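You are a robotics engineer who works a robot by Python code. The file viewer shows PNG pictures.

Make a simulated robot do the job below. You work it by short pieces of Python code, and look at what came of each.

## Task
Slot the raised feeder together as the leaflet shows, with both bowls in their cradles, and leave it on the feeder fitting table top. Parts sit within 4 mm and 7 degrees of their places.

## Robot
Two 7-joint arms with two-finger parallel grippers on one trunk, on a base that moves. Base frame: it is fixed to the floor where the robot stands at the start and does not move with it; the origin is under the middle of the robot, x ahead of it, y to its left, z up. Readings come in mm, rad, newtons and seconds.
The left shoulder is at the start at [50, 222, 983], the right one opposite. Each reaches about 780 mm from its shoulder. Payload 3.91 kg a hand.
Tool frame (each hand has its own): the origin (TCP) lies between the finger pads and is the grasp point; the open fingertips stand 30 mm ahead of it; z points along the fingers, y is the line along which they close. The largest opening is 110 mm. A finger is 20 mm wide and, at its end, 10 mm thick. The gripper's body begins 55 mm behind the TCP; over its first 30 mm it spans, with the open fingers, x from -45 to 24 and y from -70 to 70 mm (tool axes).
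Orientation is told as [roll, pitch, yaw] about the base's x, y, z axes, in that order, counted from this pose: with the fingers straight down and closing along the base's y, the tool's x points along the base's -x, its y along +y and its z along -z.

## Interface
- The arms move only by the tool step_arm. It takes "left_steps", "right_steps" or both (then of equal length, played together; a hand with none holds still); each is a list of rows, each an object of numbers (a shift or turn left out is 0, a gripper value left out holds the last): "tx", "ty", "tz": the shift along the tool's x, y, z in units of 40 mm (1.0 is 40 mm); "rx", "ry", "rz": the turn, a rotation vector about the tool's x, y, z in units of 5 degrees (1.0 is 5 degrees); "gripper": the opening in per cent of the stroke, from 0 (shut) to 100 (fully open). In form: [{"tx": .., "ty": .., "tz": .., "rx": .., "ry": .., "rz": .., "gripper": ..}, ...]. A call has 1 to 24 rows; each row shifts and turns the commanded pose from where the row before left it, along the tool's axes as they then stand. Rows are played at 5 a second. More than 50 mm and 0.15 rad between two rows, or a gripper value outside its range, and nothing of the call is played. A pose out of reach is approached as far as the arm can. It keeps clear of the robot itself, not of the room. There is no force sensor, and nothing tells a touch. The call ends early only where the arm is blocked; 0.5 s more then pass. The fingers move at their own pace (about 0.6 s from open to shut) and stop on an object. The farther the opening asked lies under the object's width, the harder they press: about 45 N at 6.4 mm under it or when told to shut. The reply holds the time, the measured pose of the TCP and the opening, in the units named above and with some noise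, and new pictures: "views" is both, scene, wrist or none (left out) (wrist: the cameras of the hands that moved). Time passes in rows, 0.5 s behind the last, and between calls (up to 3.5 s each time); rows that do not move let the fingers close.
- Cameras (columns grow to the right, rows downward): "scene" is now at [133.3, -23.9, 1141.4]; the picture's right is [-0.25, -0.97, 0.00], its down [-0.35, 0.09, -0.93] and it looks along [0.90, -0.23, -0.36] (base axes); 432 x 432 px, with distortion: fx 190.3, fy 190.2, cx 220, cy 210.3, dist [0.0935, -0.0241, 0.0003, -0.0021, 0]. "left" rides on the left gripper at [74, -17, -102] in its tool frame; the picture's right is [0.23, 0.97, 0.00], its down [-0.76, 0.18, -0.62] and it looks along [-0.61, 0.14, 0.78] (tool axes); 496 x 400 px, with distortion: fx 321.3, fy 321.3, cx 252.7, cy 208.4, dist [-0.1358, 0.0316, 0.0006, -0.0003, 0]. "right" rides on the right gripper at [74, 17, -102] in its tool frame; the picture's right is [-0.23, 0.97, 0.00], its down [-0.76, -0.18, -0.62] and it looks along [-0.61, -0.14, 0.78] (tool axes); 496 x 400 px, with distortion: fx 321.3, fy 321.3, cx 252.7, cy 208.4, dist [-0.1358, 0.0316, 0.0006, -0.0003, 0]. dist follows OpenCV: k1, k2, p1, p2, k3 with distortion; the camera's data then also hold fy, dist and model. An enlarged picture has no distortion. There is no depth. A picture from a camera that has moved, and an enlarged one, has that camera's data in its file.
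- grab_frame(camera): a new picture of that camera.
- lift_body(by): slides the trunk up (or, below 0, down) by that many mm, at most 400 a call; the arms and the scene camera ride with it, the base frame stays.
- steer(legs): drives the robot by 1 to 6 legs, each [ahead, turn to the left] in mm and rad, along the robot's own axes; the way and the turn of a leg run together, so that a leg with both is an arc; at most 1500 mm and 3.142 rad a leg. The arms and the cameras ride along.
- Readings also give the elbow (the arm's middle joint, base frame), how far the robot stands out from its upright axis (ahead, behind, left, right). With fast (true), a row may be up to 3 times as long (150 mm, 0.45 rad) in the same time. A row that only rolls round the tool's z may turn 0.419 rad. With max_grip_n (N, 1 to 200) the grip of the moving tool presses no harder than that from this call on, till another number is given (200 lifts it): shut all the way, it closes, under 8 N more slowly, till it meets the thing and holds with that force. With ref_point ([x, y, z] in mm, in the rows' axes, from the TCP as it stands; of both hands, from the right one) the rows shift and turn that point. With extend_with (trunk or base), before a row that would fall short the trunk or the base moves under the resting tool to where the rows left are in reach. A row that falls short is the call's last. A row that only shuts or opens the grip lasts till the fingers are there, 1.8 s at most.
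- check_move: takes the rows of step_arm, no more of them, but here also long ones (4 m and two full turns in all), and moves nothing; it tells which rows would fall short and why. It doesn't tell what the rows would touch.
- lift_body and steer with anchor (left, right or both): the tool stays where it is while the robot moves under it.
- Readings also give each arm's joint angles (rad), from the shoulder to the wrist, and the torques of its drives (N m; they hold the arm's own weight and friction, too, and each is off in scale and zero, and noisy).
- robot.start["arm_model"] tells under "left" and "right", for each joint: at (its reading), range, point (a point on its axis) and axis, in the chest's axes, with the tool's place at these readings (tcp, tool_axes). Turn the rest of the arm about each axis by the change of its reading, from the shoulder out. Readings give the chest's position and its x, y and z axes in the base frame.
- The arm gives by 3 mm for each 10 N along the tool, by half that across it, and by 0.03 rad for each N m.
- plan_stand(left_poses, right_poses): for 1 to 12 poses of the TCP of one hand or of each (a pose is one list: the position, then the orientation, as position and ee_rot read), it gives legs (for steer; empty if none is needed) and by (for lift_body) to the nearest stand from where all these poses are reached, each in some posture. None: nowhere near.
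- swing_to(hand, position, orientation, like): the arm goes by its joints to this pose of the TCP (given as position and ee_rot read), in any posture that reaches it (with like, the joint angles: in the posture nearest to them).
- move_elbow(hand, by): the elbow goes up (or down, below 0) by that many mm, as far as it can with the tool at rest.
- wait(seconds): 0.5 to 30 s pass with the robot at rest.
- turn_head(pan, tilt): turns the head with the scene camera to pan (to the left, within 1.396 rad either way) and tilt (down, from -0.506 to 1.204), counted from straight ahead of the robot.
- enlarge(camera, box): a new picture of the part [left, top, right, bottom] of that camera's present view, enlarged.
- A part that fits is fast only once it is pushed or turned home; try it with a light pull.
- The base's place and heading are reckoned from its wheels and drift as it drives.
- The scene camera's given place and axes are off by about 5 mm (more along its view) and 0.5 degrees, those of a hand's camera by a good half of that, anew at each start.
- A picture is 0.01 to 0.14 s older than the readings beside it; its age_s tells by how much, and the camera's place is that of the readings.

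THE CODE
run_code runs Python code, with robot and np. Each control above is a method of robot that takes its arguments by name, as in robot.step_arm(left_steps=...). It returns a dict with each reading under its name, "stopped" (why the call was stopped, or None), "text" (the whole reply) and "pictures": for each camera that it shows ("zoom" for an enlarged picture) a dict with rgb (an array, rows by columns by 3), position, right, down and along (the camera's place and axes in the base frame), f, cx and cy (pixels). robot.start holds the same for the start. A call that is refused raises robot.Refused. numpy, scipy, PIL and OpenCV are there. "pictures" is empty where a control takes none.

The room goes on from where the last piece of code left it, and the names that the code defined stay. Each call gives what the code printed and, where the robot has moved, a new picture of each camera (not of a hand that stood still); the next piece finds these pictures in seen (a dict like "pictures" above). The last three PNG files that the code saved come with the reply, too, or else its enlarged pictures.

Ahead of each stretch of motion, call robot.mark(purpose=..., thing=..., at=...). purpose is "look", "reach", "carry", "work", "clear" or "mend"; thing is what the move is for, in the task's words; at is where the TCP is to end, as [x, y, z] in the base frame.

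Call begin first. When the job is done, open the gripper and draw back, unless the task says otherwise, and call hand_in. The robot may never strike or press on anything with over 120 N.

Request:
begin()

```text
The code runs in /workdir/runs/start0.
t: 0.0
left_position: [456.1, 91.4, 1003.4]
left_ee_rot: [0.0, 0.001, 0.0]
left_width: 110.2
left_joint angles: [1.85, 0.372, -1.265, 1.384, 1.772, -2.011, 1.1]
left_joint torques: [13.1, 0.71, 5.26, -1.12, 0.08, 0.09, 0.0]
left_elbow: [322.1, 311.4, 1065.1]
right_position: [339.6, -218.5, 1068.4]
right_ee_rot: [0.0, 0.001, 0.0]
right_width: 109.9
right_joint angles: [2.318, 0.864, -1.552, 1.782, -0.927, 2.011, -2.07]
right_joint torques: [7.94, -3.33, 5.09, -1.98, -0.01, -0.03, -0.03]
right_elbow: [203.6, -433.8, 1123.5]
trunk travel left (down, up): [-225.0, 257.0]
robot x, y, heading: [0.5, 1.3, 0.001]
stands out: [503.0, 293.0, 383.0, 498.0]
chest position: [0.5, -0.8, 982.6]
chest axes: [[1.0, 0.0, 0.0], [0.0, 1.0, 0.0], [0.0, 0.0, 1.0]]
head pan, tilt: [-0.251, 0.367]
at 0 s; pictures: scene, right, left
```

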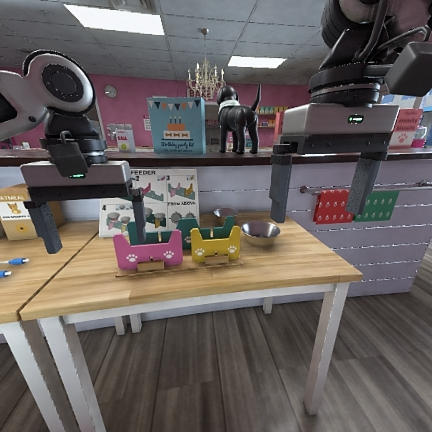

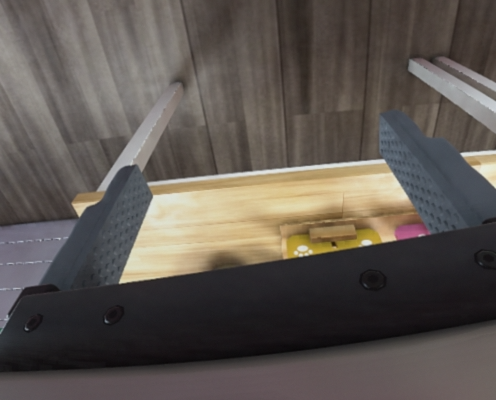

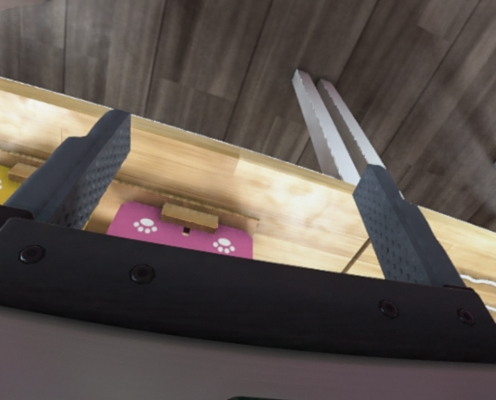

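```python
from PIL import Image
print(robot.start.keys())
print(robot.start['arm_model'])
def save(p,name,s=1):
    im=Image.fromarray(p['rgb'] if isinstance(p,dict) else p)
    if s!=1: im=im.resize((int(im.width*s),int(im.height*s)),Image.LANCZOS)
    im.save(name)
z1=robot.enlarge(camera='scene',box=[95,160,205,245])
print(z1['text'])
z2=robot.enlarge(camera='scene',box=[105,195,295,290])
print(z2['text'])
print({k:(v if k!='rgb' else v.shape) for k,v in z2['pictures']['zoom'].items()})
```

```text
dict_keys(['stopped', 'text', 't', 'left_position', 'left_ee_rot', 'left_width', 'left_joint angles', 'left_joint torques', 'left_elbow', 'right_position', 'right_ee_rot', 'right_width', 'right_joint angles', 'right_joint torques', 'right_elbow', 'trunk travel left (down, up)', 'robot x, y, heading', 'stands out', 'chest position', 'chest axes', 'head pan, tilt', 'pictures', 'arm_model'])
{'left': {'at': [1.84918, 0.37088, -1.26501, 1.38474, 1.77186, -2.0101, 1.09956], 'range': [[-1.15192, 2.96706], [-0.40143, 2.56563], [-2.56563, 2.56563], [0.03491, 2.51327], [-2.86234, 2.86234], [-2.00713, 2.00713], [-3.00197, 3.00197]], 'point': [[50.0, 157.8, 0.0], [50.0, 222.2, 0.0], [130.0, 254.6, 22.9], [321.7, 312.3, 83.9], [376.2, 248.4, 126.7], [456.7, 90.5, 210.0], [456.7, 90.5, 155.0]], 'axis': [[0.0, -1.0, 0.0], [-0.2748, 0.0, 0.9615], [-0.8961, -0.3625, -0.2561], [0.367, -0.2805, -0.8869], [-0.411, 0.8064, -0.4251], [-0.891, -0.4541, 0.0002], [0.0002, -0.0001, 1.0]], 'slides': [False, False, False, False, False, False, False], 'tcp': [456.7, 90.5, 20.0], 'tool_axes': [[-1.0, -0.0001, 0.0002], [-0.0001, 1.0, 0.0001], [-0.0002, 0.0001, -1.0]]}, 'right': {'at': [2.31745, 0.86324, -1.55212, 1.78181, -0.92677, 2.00992, -2.06944], 'range': [[-1.15192, 2.96706], [-0.40143, 2.56563],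 [-2.56563, 2.56563], [0.03491, 2.51327], [-2.86234, 2.86234], [-2.00713, 2.00713], [-3.00197, 3.00197]], 'point': [[50.0, -157.8, 0.0], [50.0, -222.2, 0.0], [92.6, -290.1, 39.4], [202.9, -435.4, 142.0], [254.4, -374.3, 192.1], [339.2, -218.7, 275.4], [339.1, -218.6, 220.4]], 'axis': [[0.0, -1.0, 0.0], [0.6792, 0.0, -0.7339], [0.477, -0.7599, 0.4415], [-0.6895, -0.0122, 0.7241], [0.4329, 0.7946, 0.4256], [-0.8783, 0.4781, 0.0008], [-0.0005, 0.0008, -1.0]], 'slides': [False, False, False, False, False, False, False], 'tcp': [339.1, -218.5, 85.4], 'tool_axes': [[-1.0, -0.0002, 0.0005], [-0.0002, 1.0, 0.0008], [-0.0005, 0.0008, -1.0]]}}
4.09 times; it has an f, cx and cy of its own
2.33 times; it has an f, cx and cy of its own
{'position': array([ 133.3,  -23.9, 1141.4]), 'right': array([-0.2482, -0.9687,  0.    ]), 'down': array([-0.3469,  0.0889, -0.9337]), 'along': array([ 0.9044, -0.2317, -0.3581]), 'f': 443.4, 'cx': 259.2, 'cy': 142.4, 'age_s': 0.028, 'rgb': (432, 432, 3)}
at 0 s; pictures: 002_zoom.png, 003_zoom.png
```

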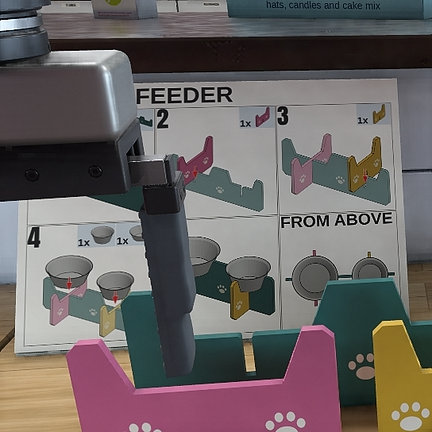

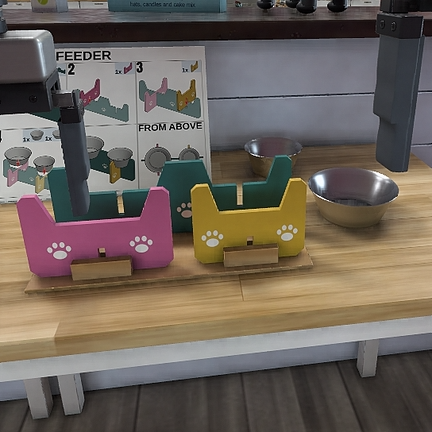

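```python
zs={}
def zoom(cam,box,name=None,s=2):
    z=robot.enlarge(camera=cam,box=box)['pictures']['zoom']
    if name: save(z,name,s); zs[name]=z
    return z
zoom('scene',[135,168,200,233],'a.png')
zoom('scene',[95,190,160,245],'b.png')
zoom('scene',[110,208,195,293],'c.png')
```

```text
at 0 s; pictures: a.png, b.png, c.png
```

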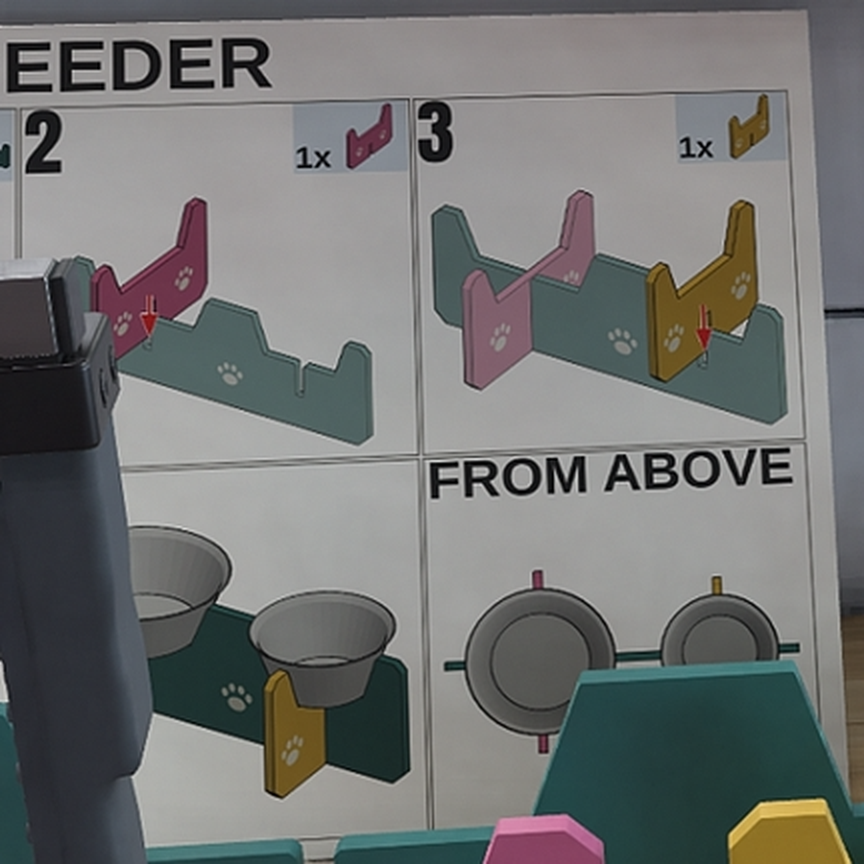

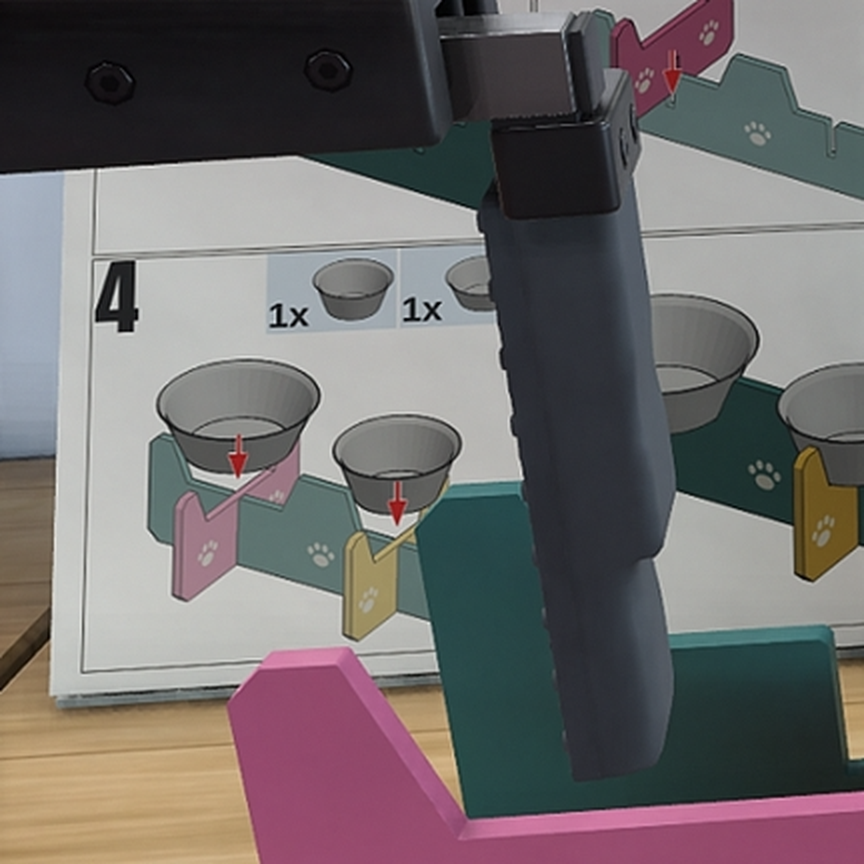

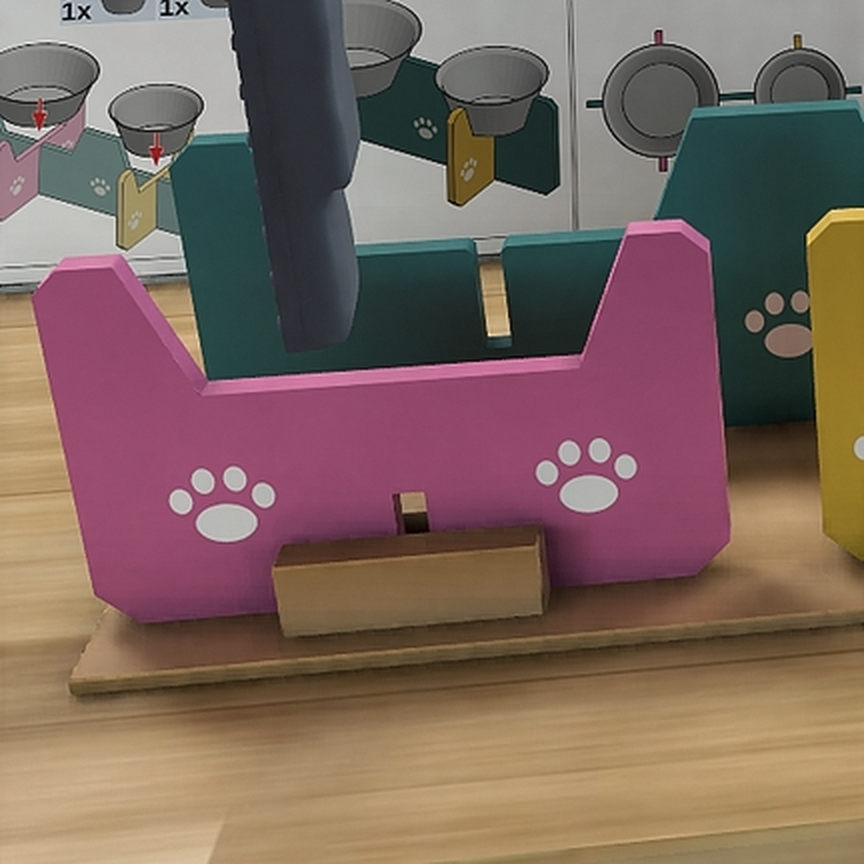

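```python
zoom('scene',[175,198,255,278],'d.png')
zoom('scene',[205,190,285,270],'e.png')
zoom('scene',[0,120,380,432],'f.png')
```

```text
at 0 s; pictures: d.png, e.png, f.png
```

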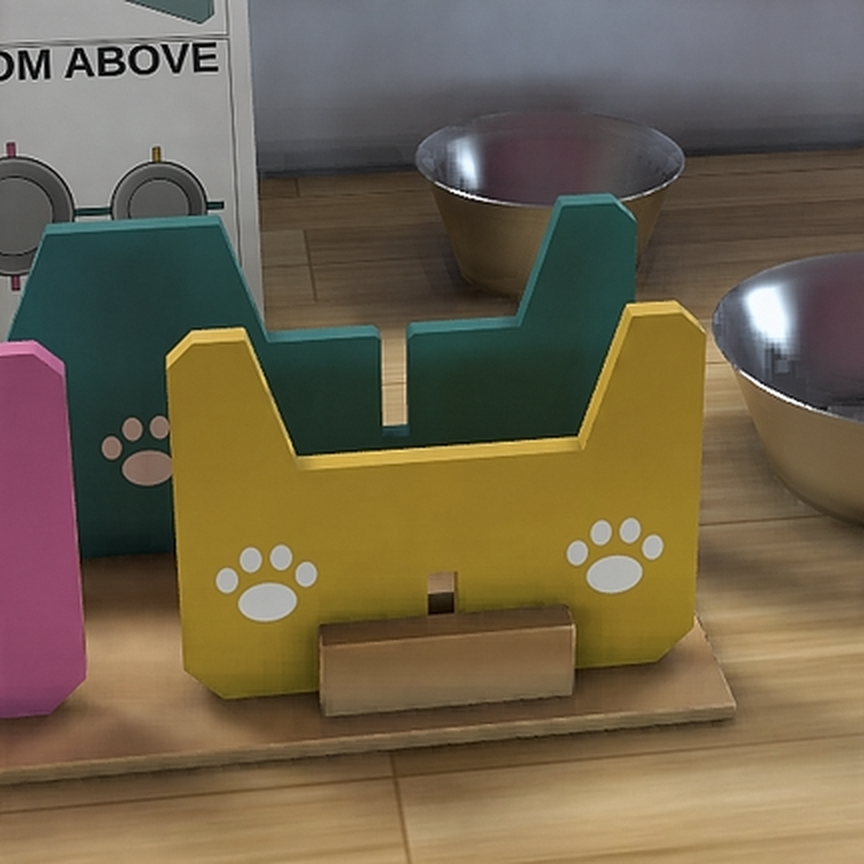

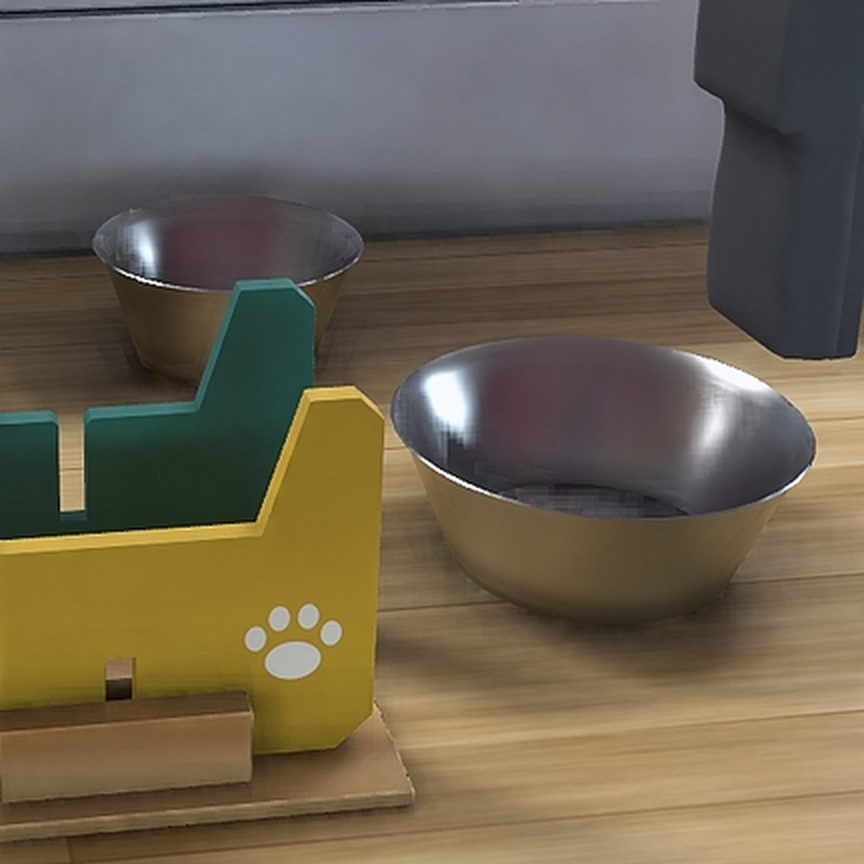

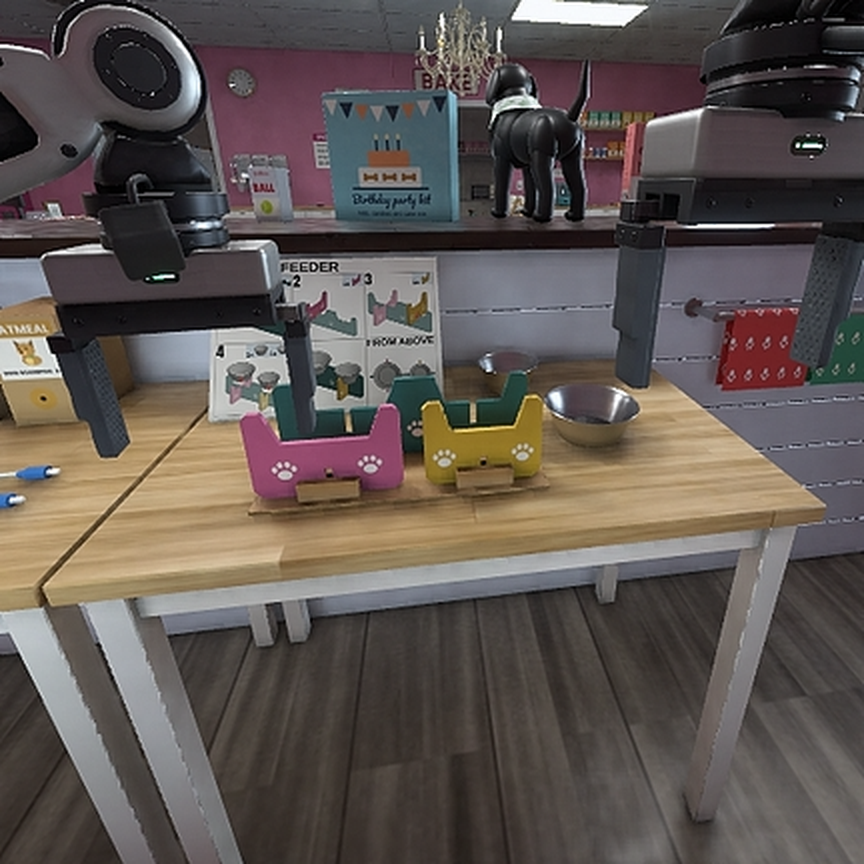

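```python
zoom('left',[95,150,275,290],'g.png')
zoom('right',[270,165,440,280],'h.png')
for k in ['left','right','scene']:
    print({a:(v if a!='rgb' else v.shape) for a,v in robot.start['pictures'][k].items()})
for k in zs: print(k,{a:(v if a!='rgb' else v.shape) for a,v in zs[k].items()})
```

```text
{'position': array([ 384.1,   73.6, 1105.2]), 'right': array([-2.263e-01,  9.740e-01,  4.000e-04]), 'down': array([0.7626, 0.1769, 0.6221]), 'along': array([ 0.606 ,  0.1411, -0.7829]), 'f': 321.3, 'cx': 252.7, 'cy': 208.4, 'fy': 321.3, 'dist': array([-0.1358,  0.0316,  0.0006, -0.0003,  0.    ]), 'model': 'radial', 'age_s': 0.025, 'rgb': (400, 496, 3)}
{'position': array([ 264.1, -202. , 1172.3]), 'right': array([0.2274, 0.9738, 0.0011]), 'down': array([ 0.7631, -0.179 ,  0.621 ]), 'along': array([ 0.605 , -0.1403, -0.7838]), 'f': 321.3, 'cx': 252.7, 'cy': 208.4, 'fy': 321.3, 'dist': array([-0.1358,  0.0316,  0.0006, -0.0003,  0.    ]), 'model': 'radial', 'age_s': 0.04, 'rgb': (400, 496, 3)}
{'position': array([ 133.3,  -23.9, 1141.4]), 'right': array([-0.2482, -0.9687,  0.    ]), 'down': array([-0.3469,  0.0889, -0.9337]), 'along': array([ 0.9044, -0.2317, -0.3581]), 'f': 190.3, 'cx': 220.0, 'cy': 210.3, 'fy': 190.2, 'dist': array([ 0.0935, -0.0241,  0.0003, -0.0021,  0.    ]), 'model': 'radial', 'age_s': 0.028, 'rgb': (432, 432, 3)}
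a.png {'position': array([ 133.3,  -23.9, 1141.4]), 'right': array([-0.2482, -0.9687,  0.    ]), 'down': array([-0.3469,  0.0889, -0.9337]), 'along': array([ 0.9044, -0.2317, -0.3581]), 'f': 1270.0, 'cx': 560.1, 'cy': 280.9, 'age_s': 0.028, 'rgb': (432, 432, 3)}
b.png {'position': array([ 133.3,  -23.9, 1141.4]), 'right': array([-0.2482, -0.9687,  0.    ]), 'down': array([-0.3469,  0.0889, -0.9337]), 'along': array([ 0.9044, -0.2317, -0.3581]), 'f': 1341.3, 'cx': 848.8, 'cy': 166.1, 'age_s': 0.028, 'rgb': (432, 432, 3)}
c.png {'position': array([ 133.3,  -23.9, 1141.4]), 'right': array([-0.2482, -0.9687,  0.    ]), 'down': array([-0.3469,  0.0889, -0.9337]), 'along': array([ 0.9044, -0.2317, -0.3581]), 'f': 984.2, 'cx': 555.2, 'cy': 11.7, 'age_s': 0.028, 'rgb': (432, 432, 3)}
d.png {'position': array([ 133.3,  -23.9, 1141.4]), 'right': array([-0.2482, -0.9687,  0.    ]), 'down': array([-0.3469,  0.0889, -0.9337]), 'along': array([ 0.9044, -0.2317, -0.3581]), 'f': 1032.4, 'cx': 242.4, 'cy': 67.7, 'age_s': 0.028, 'rgb': (432, 432, 3)}
e.png {'position': array([ 133.3,  -23.9, 1141.4]), 'right': array([-0.2482, -0.9687,  0.    ]), 'down': array([-0.3469,  0.0889, -0.9337]), 'along': array([ 0.9044, -0.2317, -0.3581]), 'f': 1035.4, 'cx': 81.4, 'cy': 110.0, 'age_s': 0.028, 'rgb': (432, 432, 3)}
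f.png {'position': array([ 133.3,  -23.9, 1141.4]), 'right': array([-0.2482, -0.9687,  0.    ]), 'down': array([-0.3469,  0.0889, -0.9337]), 'along': array([ 0.9044, -0.2317, -0.3581]), 'f': 231.7, 'cx': 246.6, 'cy': 178.7, 'age_s': 0.028, 'rgb': (432, 432, 3)}
g.png {'position': array([ 384.1,   73.6, 1105.2]), 'right': array([-2.263e-01,  9.740e-01,  4.000e-04]), 'down': array([0.7626, 0.1769, 0.6221]), 'along': array([ 0.606 ,  0.1411, -0.7829]), 'f': 852.4, 'cx': 436.1, 'cy': 164.8, 'age_s': 0.025, 'rgb': (394, 496, 3)}
h.png {'position': array([ 264.1, -202. , 1172.3]), 'right': array([0.2274, 0.9738, 0.0011]), 'down': array([ 0.7631, -0.179 ,  0.621 ]), 'along': array([ 0.605 , -0.1403, -0.7838]), 'f': 882.7, 'cx': -47.6, 'cy': 156.1, 'age_s': 0.04, 'rgb': (394, 496, 3)}
at 0 s; pictures: g.png, h.png
```

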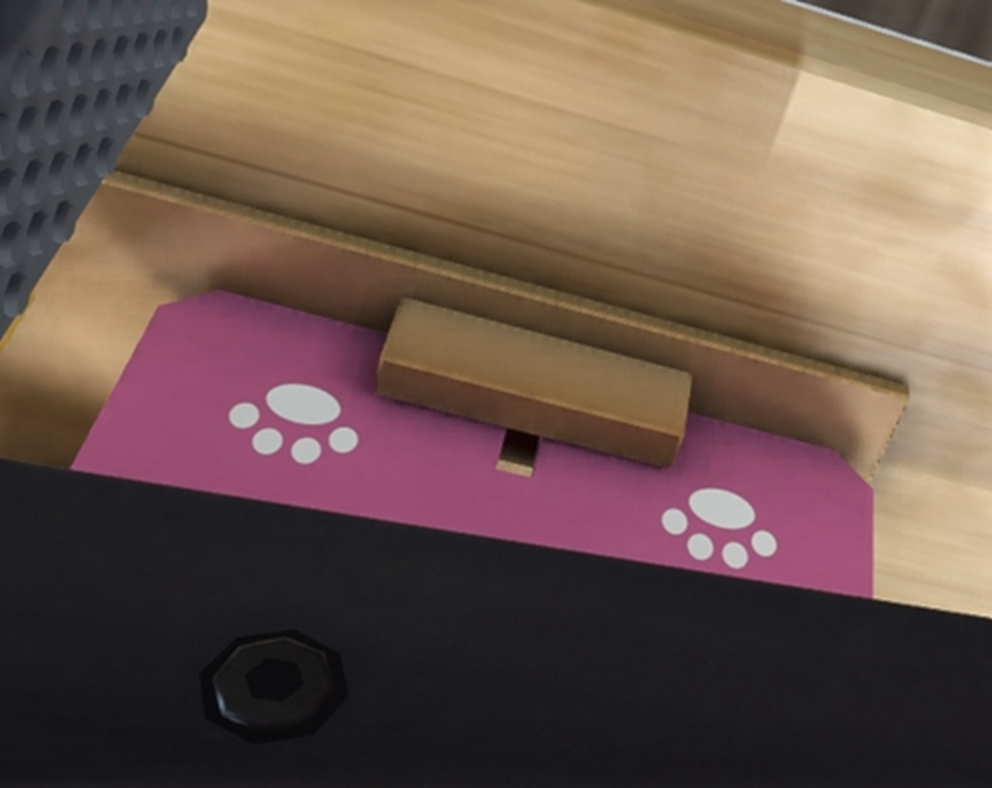

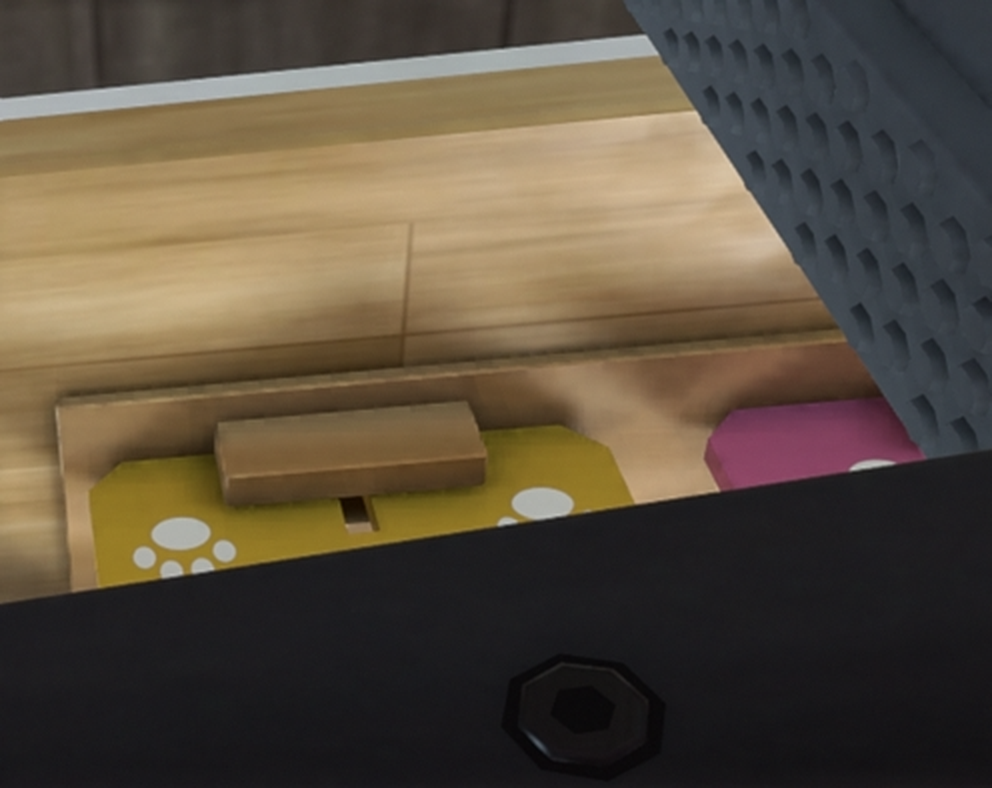

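```python
import cv2
def ray(p,u,v,s=1):
    # u,v in the saved (scaled by s) picture
    u=(u+0.5)/s-0.5; v=(v+0.5)/s-0.5
    if 'dist' in p and p['dist'] is not None and np.any(p['dist']):
        K=np.array([[p['f'],0,p['cx']],[0,p.get('fy',p['f']),p['cy']],[0,0,1]])
        x,y=cv2.undistortPointsIter(np.array([[[u,v]]],float),K,np.array(p['dist'],float),None,None,(3,100,1e-9))[0,0]
    else:
        x=(u-p['cx'])/p['f']; y=(v-p['cy'])/p['f']
    d=p['right']*x+p['down']*y+p['along']
    return np.array(p['position'],float),d/np.linalg.norm(d)
def proj(p,P,s=1):
    P=np.atleast_2d(np.array(P,float))-p['position']
    z=P@p['along']; x=P@p['right']/z; y=P@p['down']/z
    if 'dist' in p and p['dist'] is not None and np.any(p['dist']):
        k1,k2,p1,p2,k3=p['dist']; r2=x*x+y*y; c=1+k1*r2+k2*r2*r2+k3*r2**3
        x,y=x*c+2*p1*x*y+p2*(r2+2*x*x), y*c+p1*(r2+2*y*y)+2*p2*x*y
    u=p['f']*x+p['cx']; v=p.get('fy',p['f'])*y+p['cy']
    return np.c_[(u+.5)*s-.5,(v+.5)*s-.5]
def tri(rs):
    A=np.zeros((3,3));b=np.zeros(3)
    for o,d in rs:
        M=np.eye(3)-np.outer(d,d);A+=M;b+=M@o
    P=np.linalg.solve(A,b)
    return P,[round(float(np.linalg.norm(np.cross(P-o,d))),2) for o,d in rs]
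def onz(r,z):
    o,d=r; return o+d*(z-o[2])/d[2]
def onplane(r,P0,n):
    o,d=r; n=np.array(n,float); return o+d*((np.array(P0)-o)@n)/(d@n)
np.set_printoptions(precision=1,suppress=True,linewidth=150)
R=lambda n,u,v: ray(zs[n],u,v,2)
print('pink paw L',tri([R('c.png',226,522),R('g.png',721,508)]))
print('pink paw R',tri([R('c.png',589,493),R('g.png',303,403)]))
print('rack corner L',tri([R('c.png',69,683),R('g.png',907,394)]))
print('pink block top front L',tri([R('c.png',274,566),R('g.png',682,434)]))
print('pink block bottom front L',tri([R('c.png',284,637),R('g.png',690,375)]))
print('pink bottom L',tri([R('c.png',143,623),R('g.png',833,450)]))
print('pink bottom R',tri([R('c.png',700,573),R('g.png',221,291)]))
print('yel paw L',tri([R('d.png',268,601),R('h.png',542,503)]))
print('yel paw R',tri([R('d.png',614,573),R('h.png',181,533)]))
print('rack corner R',tri([R('d.png',735,706),R('h.png',58,406)]))
print('yel bottom L',tri([R('d.png',224,699),R('h.png',563,426)]))
print('yel bottom R',tri([R('d.png',658,661),R('h.png',122,463)]))
print('table seam',tri([R('d.png',393,754),R('h.png',403,364)]))
```

```text
pink paw L (array([699.1, 110. , 781.6]), [4.27, 4.27])
pink paw R (array([683.3,   1.9, 784.6]), [3.79, 3.79])
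rack corner L (array([682.6, 157.2, 742.7]), [4.32, 4.32])
pink block top front L (array([683.3,  95.8, 773.5]), [3.64, 3.64])
pink block bottom front L (array([686.5,  96.6, 745.4]), [4.3, 4.3])
pink bottom L (array([707.3, 141.3, 743.1]), [4.17, 4.17])
pink bottom R (array([684.4, -29.2, 747.4]), [3.11, 3.11])
yel paw L (array([695.3, -95.2, 768.5]), [1.82, 1.82])
yel paw R (array([ 687. , -208.6,  765.2]), [1.08, 1.08])
rack corner R (array([ 656.3, -241.1,  728.5]), [0.76, 0.76])
yel bottom L (array([696.5, -79.3, 733.9]), [2.55, 2.55])
yel bottom R (array([ 686. , -224.5,  728.9]), [1.29, 1.29])
table seam (array([ 663.8, -128.3,  727. ]), [2.15, 2.15])
at 0 s; pictures: none, as the robot has not moved
```

```python
for Z in (725,740):
    print('Z',Z)
    for nm,(n,u,v) in dict(frontL=('f.png',45,587),frontR=('f.png',826,506),backR=('f.png',652,364),backL=('f.png',225,385),leafL=('b.png',52,705),leafR=('d.png',265,320),
                       bigbowl_front=('e.png',610,622),smallbowl_front=('e.png',200,382),rackL=('c.png',71,695),rackR=('d.png',735,717),spine_bottom=('c.png',770,423),spine_bottom2=('d.png',130,556)).items():
        print(nm,onz(R(n,u,v),Z))
```

```text
Z 725
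frontL [627.7 357.2 725. ]
frontR [ 523.7 -593.4  725. ]
backR [1049.6 -655.1  725. ]
backL [1170.5  314.3  725. ]
leafL [994.4 296.3 725. ]
leafR [ 982.4 -137.5  725. ]
bigbowl_front [ 738.5 -350.9  725. ]
smallbowl_front [ 976.8 -257.7  725. ]
rackL [697.9 167.2 725. ]
rackR [ 654.2 -241.1  725. ]
spine_bottom [800.4 -58.8 725. ]
spine_bottom2 [799.3 -59.6 725. ]
Z 740
frontL [609.9 343.5 740. ]
frontR [ 509.7 -572.9  740. ]
backR [1016.6 -632.3  740. ]
backL [1133.2  302.1  740. ]
leafL [963.4 284.8 740. ]
leafR [ 951.8 -133.4  740. ]
bigbowl_front [ 716.7 -339.2  740. ]
smallbowl_front [ 946.4 -249.3  740. ]
rackL [677.6 160.3 740. ]
rackR [ 635.5 -233.3  740. ]
spine_bottom [776.4 -57.6 740. ]
spine_bottom2 [775.3 -58.3 740. ]
at 0 s; pictures: none, as the robot has not moved
```

```python
def topview(p,z,xr=(450,1200),yr=(-700,400),res=1.0,name='top.png',grid=50):
    xs=np.arange(xr[1],xr[0],-res); ys=np.arange(yr[1],yr[0],-res)
    X,Y=np.meshgrid(xs,ys,indexing='ij')
    uv=proj(p,np.c_[X.ravel(),Y.ravel(),np.full(X.size,z)]).reshape(X.shape+(2,)).astype(np.float32)
    im=cv2.remap(p['rgb'],uv[...,0],uv[...,1],cv2.INTER_CUBIC).copy()
    if grid:
        for x in range(int(np.ceil(xr[0]/grid))*grid,int(xr[1]),grid):
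            r=int((xr[1]-x)/res); 
            if x%(2*grid)==0: cv2.putText(im,str(x),(2,r-2),0,0.4,(255,255,0),1)
            cv2.line(im,(0,r),(im.shape[1],r),(0,255,255) if x%(2*grid)==0 else (90,160,160),1)
        for y in range(int(np.ceil(yr[0]/grid))*grid,int(yr[1]),grid):
            c=int((yr[1]-y)/res); 
            if y%(2*grid)==0: cv2.putText(im,str(y),(c+2,12),0,0.4,(255,255,0),1)
            cv2.line(im,(c,0),(c,im.shape[0]),(0,255,255) if y%(2*grid)==0 else (90,160,160),1)
    Image.fromarray(im).save(name)
z=zoom('scene',[10,160,370,360],'w.png')
topview(z,733,grid=100)
zoom('scene',[0,170,130,300],'x.png');
```

```text
at 0 s; pictures: w.png, top.png, x.png
```

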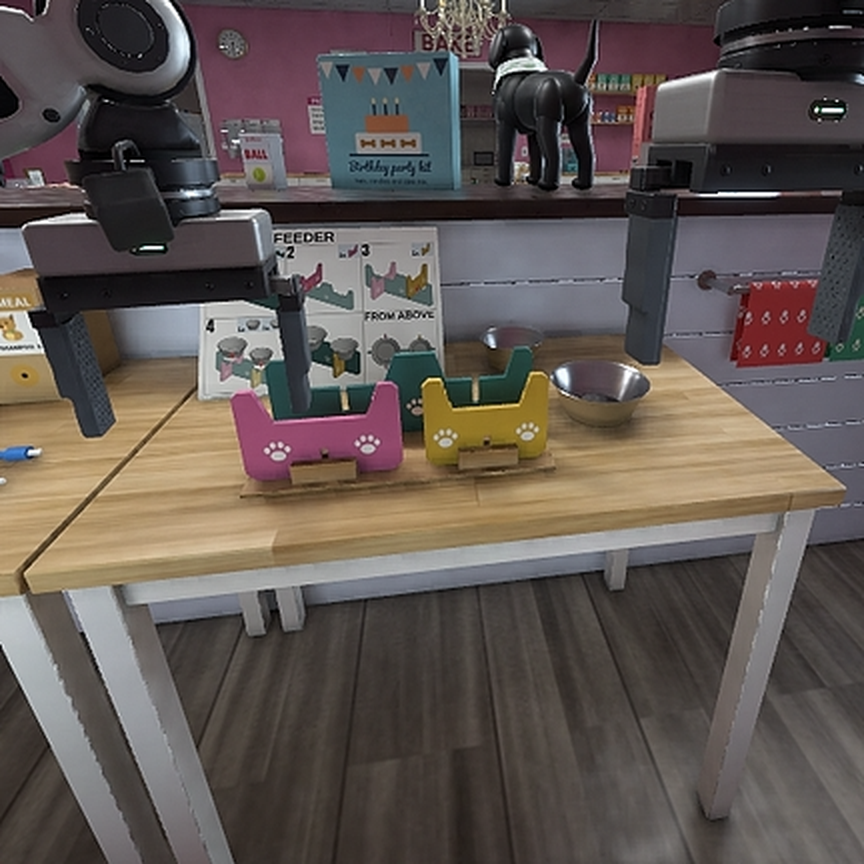

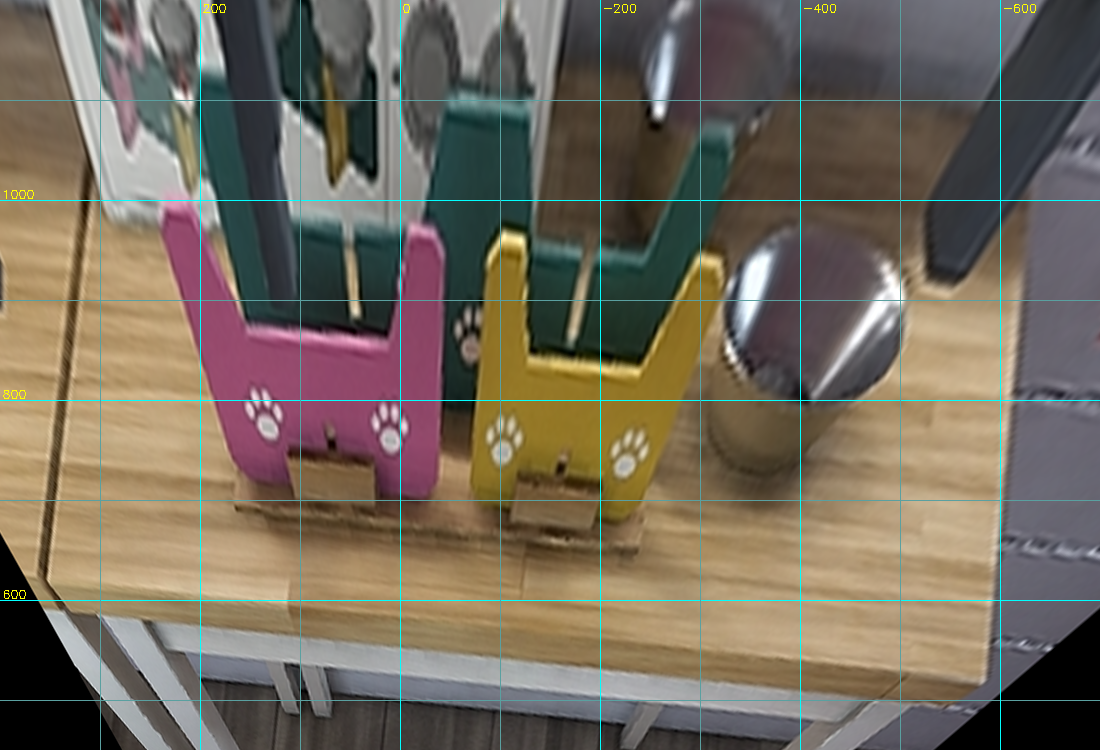

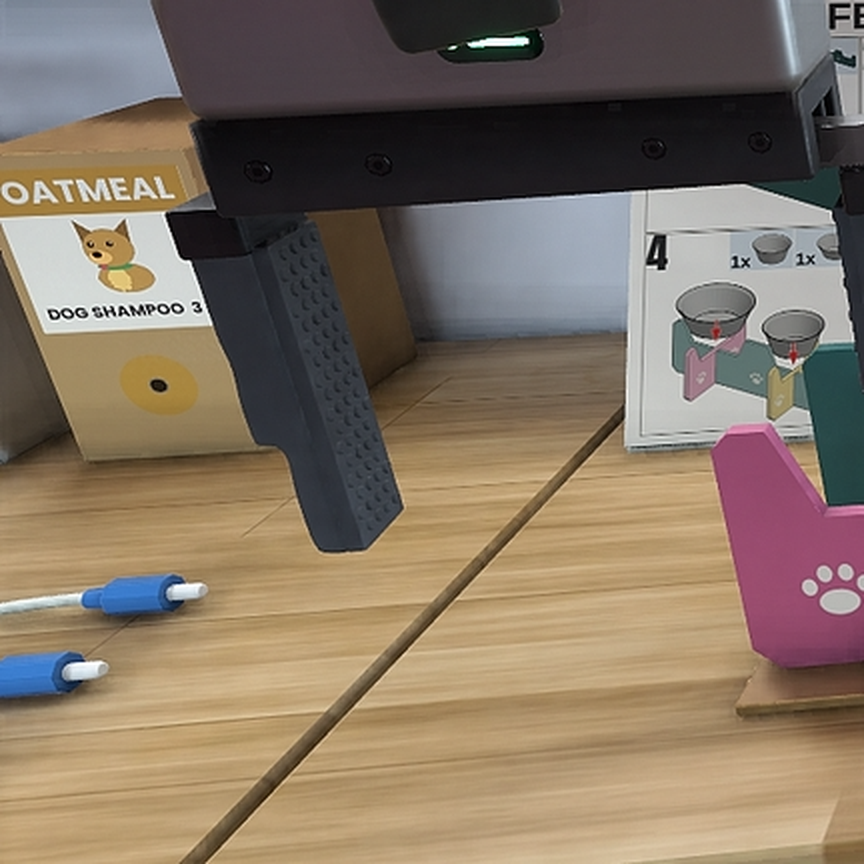

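```python
Zr=738
pL=onz(R('c.png',143,623),Zr); pR=onz(R('c.png',700,573),Zr); yL=onz(R('d.png',224,699),Zr); yR=onz(R('d.png',658,661),Zr)
print(pL,pR,yL,yR)
ua=(pL-yR); ua/=np.linalg.norm(ua); ub=np.array([ua[1],-ua[0],0]); print(np.degrees(np.arctan2(ub[1],ub[0])))
def loc(n,u,v,P0):
    P=onplane(R(n,u,v),P0,ub); return np.array([(P-pL)@ua,(P-pL)@ub,P[2]-Zr])
for u,v in [(143,623),(96,597),(32,294),(58,268),(117,264),(203,393),(583,366),(629,233),(684,231),(711,252),(730,539),(700,573),(391,494),(426,491)]: print('pink',u,v,loc('c.png',u,v,pL))
for u,v in [(224,699),(185,669),(166,363),(193,341),(245,338),(298,470),(585,448),(634,315),(680,312),(706,331),(696,624),(658,661),(427,573),(458,571)]: print('yel',u,v,loc('d.png',u,v,pL))
sB=onz(R('d.png',130,556),Zr); print('spine b',(sB-pL)@ub)
for n,u,v in [('c.png',170,168),('c.png',190,145),('c.png',474,250),('c.png',503,248),('c.png',487,347),('c.png',512,345),('c.png',692,116),('d.png',47,235),('d.png',220,226),('d.png',267,343),('d.png',381,338),('d.png',408,336),('d.png',383,437),('d.png',409,435),('d.png',521,325),('d.png',562,206),('d.png',614,204),('d.png',636,223)]: print('spine',n,u,v,loc(n,u,v,sB))
def fitrim(n,pts,z):
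    P=np.array([onz(R(n,u,v),z)[:2] for u,v in pts]); A=np.c_[2*P,np.ones(len(P))]; c=np.linalg.lstsq(A,(P**2).sum(1),rcond=None)[0]; r=np.sqrt(c[2]+c[0]**2+c[1]**2)
    return c[:2],r,np.linalg.norm(P-c[:2],axis=1)-r
for z in (780,790): 
    print(fitrim('e.png',[(391,412),(560,336),(816,445),(640,519),(470,487),(750,505),(720,362),(440,358)],z))
    print(fitrim('e.png',[(93,243),(220,196),(364,243),(200,289),(130,278),(330,276),(310,208)],z-8))
```

```text
[711.7 146.7 738. ] [693.8 -27.  738. ] [687.1 -79.8 738. ] [ 672.1 -220.4  738. ]
-6.153985683096355
pink 143 623 [0. 0. 0.]
pink 96 597 [12.2  0.  11.3]
pink 32 294 [ 11.2   0.  119.6]
pink 58 268 [  2.5   0.  127.6]
pink 117 264 [-14.    0.  127.7]
pink 203 393 [-31.1   0.   82. ]
pink 583 366 [-144.6    0.    81.8]
pink 629 233 [-162.6    0.   127.1]
pink 684 231 [-179.1    0.   126.6]
pink 711 252 [-186.7    0.   118.7]
pink 730 539 [-185.3    0.    12.9]
pink 700 573 [-174.7    0.     0.6]
pink 391 494 [-81.3   0.   40.6]
pink 426 491 [-92.    0.   40.6]
yel 224 699 [-227.8    0.    -0.1]
yel 185 669 [-216.2    0.    12.5]
yel 166 363 [-216.1    0.   120.6]
yel 193 341 [-224.4    0.   127.3]
yel 245 338 [-239.8    0.   127.2]
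yel 298 470 [-254.     0.    81.1]
yel 585 448 [-343.5    0.    81.5]
yel 634 315 [-357.9    0.   126.5]
yel 680 312 [-372.3    0.   126.6]
yel 706 331 [-380.7    0.   119.5]
yel 696 624 [-381.6    0.    13.1]
yel 658 661 [-369.3   -0.     0. ]
yel 427 573 [-293.4    0.    40.7]
yel 458 571 [-303.3    0.    40.5]
spine b 88.39930814296991
spine c.png 170 168 [ -2.4  88.4 118.7]
spine c.png 190 145 [-10.1  88.4 126.8]
spine c.png 474 250 [-97.9  88.4  80.4]
spine c.png 503 248 [-107.8   88.4   80.5]
spine c.png 487 347 [-98.1  88.4  41.3]
spine c.png 512 345 [-106.8   88.4   41.4]
spine c.png 692 116 [-176.9   88.4  127. ]
spine d.png 47 235 [-177.2   88.4  126.1]
spine d.png 220 226 [-234.4   88.4  125.8]
spine d.png 267 343 [-248.5   88.4   80.9]
spine d.png 381 338 [-288.1   88.4   80. ]
spine d.png 408 336 [-297.5   88.4   80.1]
spine d.png 383 437 [-288.1   88.4   40.8]
spine d.png 409 435 [-297.4   88.4   40.9]
spine d.png 521 325 [-337.5   88.4   81.5]
spine d.png 562 206 [-351.5   88.4  126. ]
spine d.png 614 204 [-369.8   88.4  125.7]
spine d.png 636 223 [-377.7   88.4  118. ]
(array([ 794.1, -368.9]), np.float64(79.8933519534438), array([ 1.1, -0.7,  0.9, -1.1,  0.3, -0.3,  0.2, -0.6]))
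(array([1031.2, -285.9]), np.float64(64.11781661990507), array([ 1. , -0.7,  2.1, -2.9,  1.5, -0.1, -1.1]))
(array([ 775.9, -359.3]), np.float64(77.68268919878014), array([ 1.1, -0.7,  0.9, -1. ,  0.3, -0.3,  0.2, -0.6]))
(array([1006.9, -278.9]), np.float64(62.38208796207108), array([ 1. , -0.7,  2.1, -2.9,  1.5, -0.1, -1.1]))
at 0 s; pictures: none, as the robot has not moved
```

```python
from scipy.spatial.transform import Rotation as Rot
from scipy.optimize import minimize, least_squares
Zt=733
cR=onz(R('f.png',826,506),Zt); cL=onz(R('f.png',45,587),Zt)
ea=(cL-cR); Wt=np.linalg.norm(ea); ea/=Wt; eb=np.array([ea[1],-ea[0],0])
AB=lambda P: np.array([(np.r_[P[:2],0]-np.r_[cR[:2],0])@ea,(np.r_[P[:2],0]-np.r_[cR[:2],0])@eb])
XY=lambda a,b,z=Zt: np.r_[(cR+a*ea+b*eb)[:2],z]
print(cR,Wt,np.degrees(np.arctan2(eb[1],eb[0])))
bowlB=AB(np.array([785,-364])); bowlS=AB(np.array([1019,-282])); rackR=AB(onz(R('d.png',735,717),Zt)); print(bowlB,bowlS,rackR,AB(pL),AB(yR),AB(onz(R('f.png',652,364),Zt)))
def foot(a,b,th):
    d=np.array([-np.cos(th),np.sin(th)]); n=np.array([np.sin(th),np.cos(th)]); p=np.array([a,b]); y=p+190*d
    t=np.linspace(0,1,60)[:,None]
    return np.vstack([p-100*d+t*375*d,p-99*n+t*198*n,y-83*n+t*166*n])
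def clear(a,b,th):
    F=foot(a,b,th)
    e=min(F[:,0].min(),F[:,1].min())
    cb=np.linalg.norm(F-bowlB,axis=1).min()-79-4
    cr=np.hypot(np.maximum(rackR[0]-F[:,0],0),np.maximum(rackR[1]-F[:,1],0)).min()-4
    return e,cb,cr
for th in range(20,95,10):
    best=max(((min(clear(a,b,np.radians(th))),a,b) for a in range(90,300,4) for b in range(70,200,4)))
    print(th,best,np.array(clear(best[1],best[2],np.radians(th))))
```

```text
[ 516.2 -582.5  733. ] 937.9258112890993 -6.24085594006029
[246.4 243.4] [353.4 467.1] [357.4  89.7] [746.2 115. ] [376.9 115.6] [ -4.  519.3]
20 (np.float64(7.516911861114709), 290, 102) [9.  8.3 7.5]
30 (np.float64(13.080751902277726), 278, 106) [20.3 13.1 21.7]
40 (np.float64(14.161600131221178), 246, 90) [14.2 15.1 43.8]
50 (np.float64(15.032303179196958), 218, 94) [17.4 15.  59.6]
60 (np.float64(14.786176343815498), 194, 102) [15.4 14.8 73.7]
70 (np.float64(16.03073792140917), 166, 110) [16.  16.7 94.4]
80 (np.float64(19.267802743269954), 134, 122) [ 19.3  19.3 122. ]
90 (np.float64(18.77521158510156), 118, 146) [ 19.   18.8 136.4]
at 0 s; pictures: none, as the robot has not moved
```

```python
AM=robot.start['arm_model']
def rotm(ax,t):
    ax=np.array(ax,float); ax/=np.linalg.norm(ax); K=np.array([[0,-ax[2],ax[1]],[ax[2],0,-ax[0]],[-ax[1],ax[0],0]])
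    return np.eye(3)+np.sin(t)*K+(1-np.cos(t))*K@K
def fk(h,q,full=False):
    m=AM[h]; Rm=np.eye(3); t=np.zeros(3); pts=[];axs=[]
    for i in range(7):
        p=np.array(m['point'][i]); pts.append(Rm@p+t); axs.append(Rm@np.array(m['axis'][i]))
        Ri=rotm(m['axis'][i],q[i]-m['at'][i]); t=t+Rm@(p-Ri@p); Rm=Rm@Ri
    P=Rm@np.array(m['tcp'])+t; Ro=Rm@np.array(m['tool_axes']).T
    return (P,Ro,np.array(pts),np.array(axs)) if full else (P,Ro)
R0=np.diag([-1.,1,-1])
def rpy2R(e): return Rot.from_euler('xyz',e).as_matrix()@R0
def R2rpy(Rm): return Rot.from_matrix(Rm@R0.T).as_euler('xyz')
def ik(h,P,Rm,q0,iters=80):
    lo,hi=np.array(AM[h]['range']).T; q=np.array(q0,float); mid=(lo+hi)/2
    for it in range(iters):
        p,r,pts,axs=fk(h,q,True)
        e=np.r_[(P-p)/200,Rot.from_matrix(Rm@r.T).as_rotvec()]
        J=np.vstack([np.cross(axs,p-pts).T/200,axs.T])
        Jp=J.T@np.linalg.inv(J@J.T+1e-3*np.eye(6))
        g=-((q-mid)/((hi-lo)/2))**7*0.3 if it<iters-15 else np.zeros(7)
        dq=Jp@e+(np.eye(7)-np.linalg.pinv(J)@J)@g
        q=np.clip(q+dq*min(1,0.3/max(1e-9,abs(dq).max())),lo,hi)
    p,r,pts,axs=fk(h,q,True)
    return q,np.linalg.norm(P-p)+200*np.linalg.norm(Rot.from_matrix(Rm@r.T).as_rotvec()),np.minimum(q-lo,hi-q).min(),pts[3]
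Zv=np.array([0,0,1.])
def dirAB(deg): return np.cos(np.radians(deg))*ea+np.sin(np.radians(deg))*eb   # 0=left,90=away
def toolR(xdir,pitch=0,roll=0):
    # fingers down, camera side towards xdir; pitch>0 leans the hand towards the camera side; roll>0 leans it towards tool -y
    x=np.array(xdir,float); x/=np.linalg.norm(x); z=-Zv; y=np.cross(z,x)
    return np.c_[x,y,z]@rotm([0,1,0],-np.radians(pitch))@rotm([1,0,0],-np.radians(roll))
th=32; pc=np.array([272,104]); dsp=np.array([-np.cos(np.radians(th)),np.sin(np.radians(th))]); nsp=np.array([dsp[1],-dsp[0]]); yc=pc+190*dsp
def lean(xdir,out,deg):
    Rm=toolR(xdir); return toolR(xdir,0,deg if Rm[:,1]@out<0 else -deg)
poses=[('right','spine rack',XY(530,207,850),toolR(dirAB(180),20)),
('right','spine up',XY(530,207,990),toolR(dirAB(180),20)),
('right','spine place',XY(*(pc+112*dsp),845),toolR(dirAB(180-th),20)),
('left','pink rack',XY(660,119,815),toolR(dirAB(180))),
('left','pink place',XY(*(pc-25*nsp),810),toolR(dirAB(270-th))),
('left','pink above',XY(*(pc-25*nsp),950),toolR(dirAB(270-th))),
('right','yel rack',XY(430,119,815),toolR(dirAB(180))),
('right','yel place',XY(*(yc-25*nsp),810),toolR(dirAB(270-th))),
('right','yel above',XY(*(yc-25*nsp),950),toolR(dirAB(270-th))),
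('left','big pick',XY(246,243,775)+72*dirAB(20),lean(dirAB(290),dirAB(20),22)),
('left','big place',XY(*pc,860)+72*dirAB(15),lean(dirAB(285),dirAB(15),22)),
('right','small pick',XY(353,467,770)+58*dirAB(255),lean(dirAB(165),dirAB(255),22)),
('right','small place',XY(*yc,860)+58*dirAB(285),lean(dirAB(195),dirAB(285),22))]
def test(a0,b0,hd,zc,verbose=True):
    C=XY(a0,b0,zc); Rb=rotm(Zv,np.arctan2(eb[1],eb[0])+np.radians(hd)); out=[]
    for h,n,P,Rm in poses:
        q,e,m,el=ik(h,Rb.T@(P-C),Rb.T@Rm,AM[h]['at'])
        if verbose: print(n,np.round(q,2).tolist(),'err %.1f margin %.2f'%(e,m),'elbow z %.0f'%(el[2]+zc))
print(AB(np.zeros(3)))
test(430,-230,0,1080)
```

```text
[ 522.9 -576.5]
spine rack [1.47, 0.12, -1.61, 1.44, -1.57, 1.17, -3.0] err 82.5 margin 0.00 elbow z 1049
spine up [1.56, 0.08, -1.26, 1.4, -1.55, 1.54, -3.0] err 76.5 margin 0.00 elbow z 1083
spine place [0.94, 1.04, -0.95, 1.82, -1.51, 1.66, -3.0] err 313.0 margin 0.00 elbow z 992
pink rack [1.22, 1.08, -1.45, 2.17, 1.33, -1.51, 2.66] err 0.0 margin 0.34 elbow z 1028
pink place [1.38, -0.3, -1.66, 1.36, 1.39, -1.5, 2.23] err 0.0 margin 0.10 elbow z 1024
pink above [1.87, -0.29, -1.64, 1.38, 1.88, -1.48, 2.21] err 0.0 margin 0.11 elbow z 1161
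yel rack [1.63, 0.24, -1.89, 1.87, -1.6, 1.27, -3.0] err 17.5 margin 0.00 elbow z 1092
yel place [1.49, 1.18, -1.73, 1.83, -1.67, 1.35, -3.0] err 6.5 margin 0.00 elbow z 1066
yel above [1.79, 1.19, -1.64, 1.85, -1.46, 1.68, -3.0] err 7.9 margin 0.00 elbow z 1107
big pick [1.25, -0.14, -1.43, 0.75, 1.56, -1.27, 0.47] err 0.0 margin 0.26 elbow z 990
big place [1.38, 0.22, -1.52, 1.76, 1.51, -1.25, 1.25] err 0.0 margin 0.62 elbow z 1026
small pick [1.47, 0.19, -1.93, 0.85, -1.58, 0.87, -3.0] err 245.3 margin 0.00 elbow z 1042
small place [2.27, 1.23, -2.54, 2.32, -2.01, 1.12, -3.0] err 60.2 margin 0.00 elbow z 1138
at 0 s; pictures: none, as the robot has not moved
```

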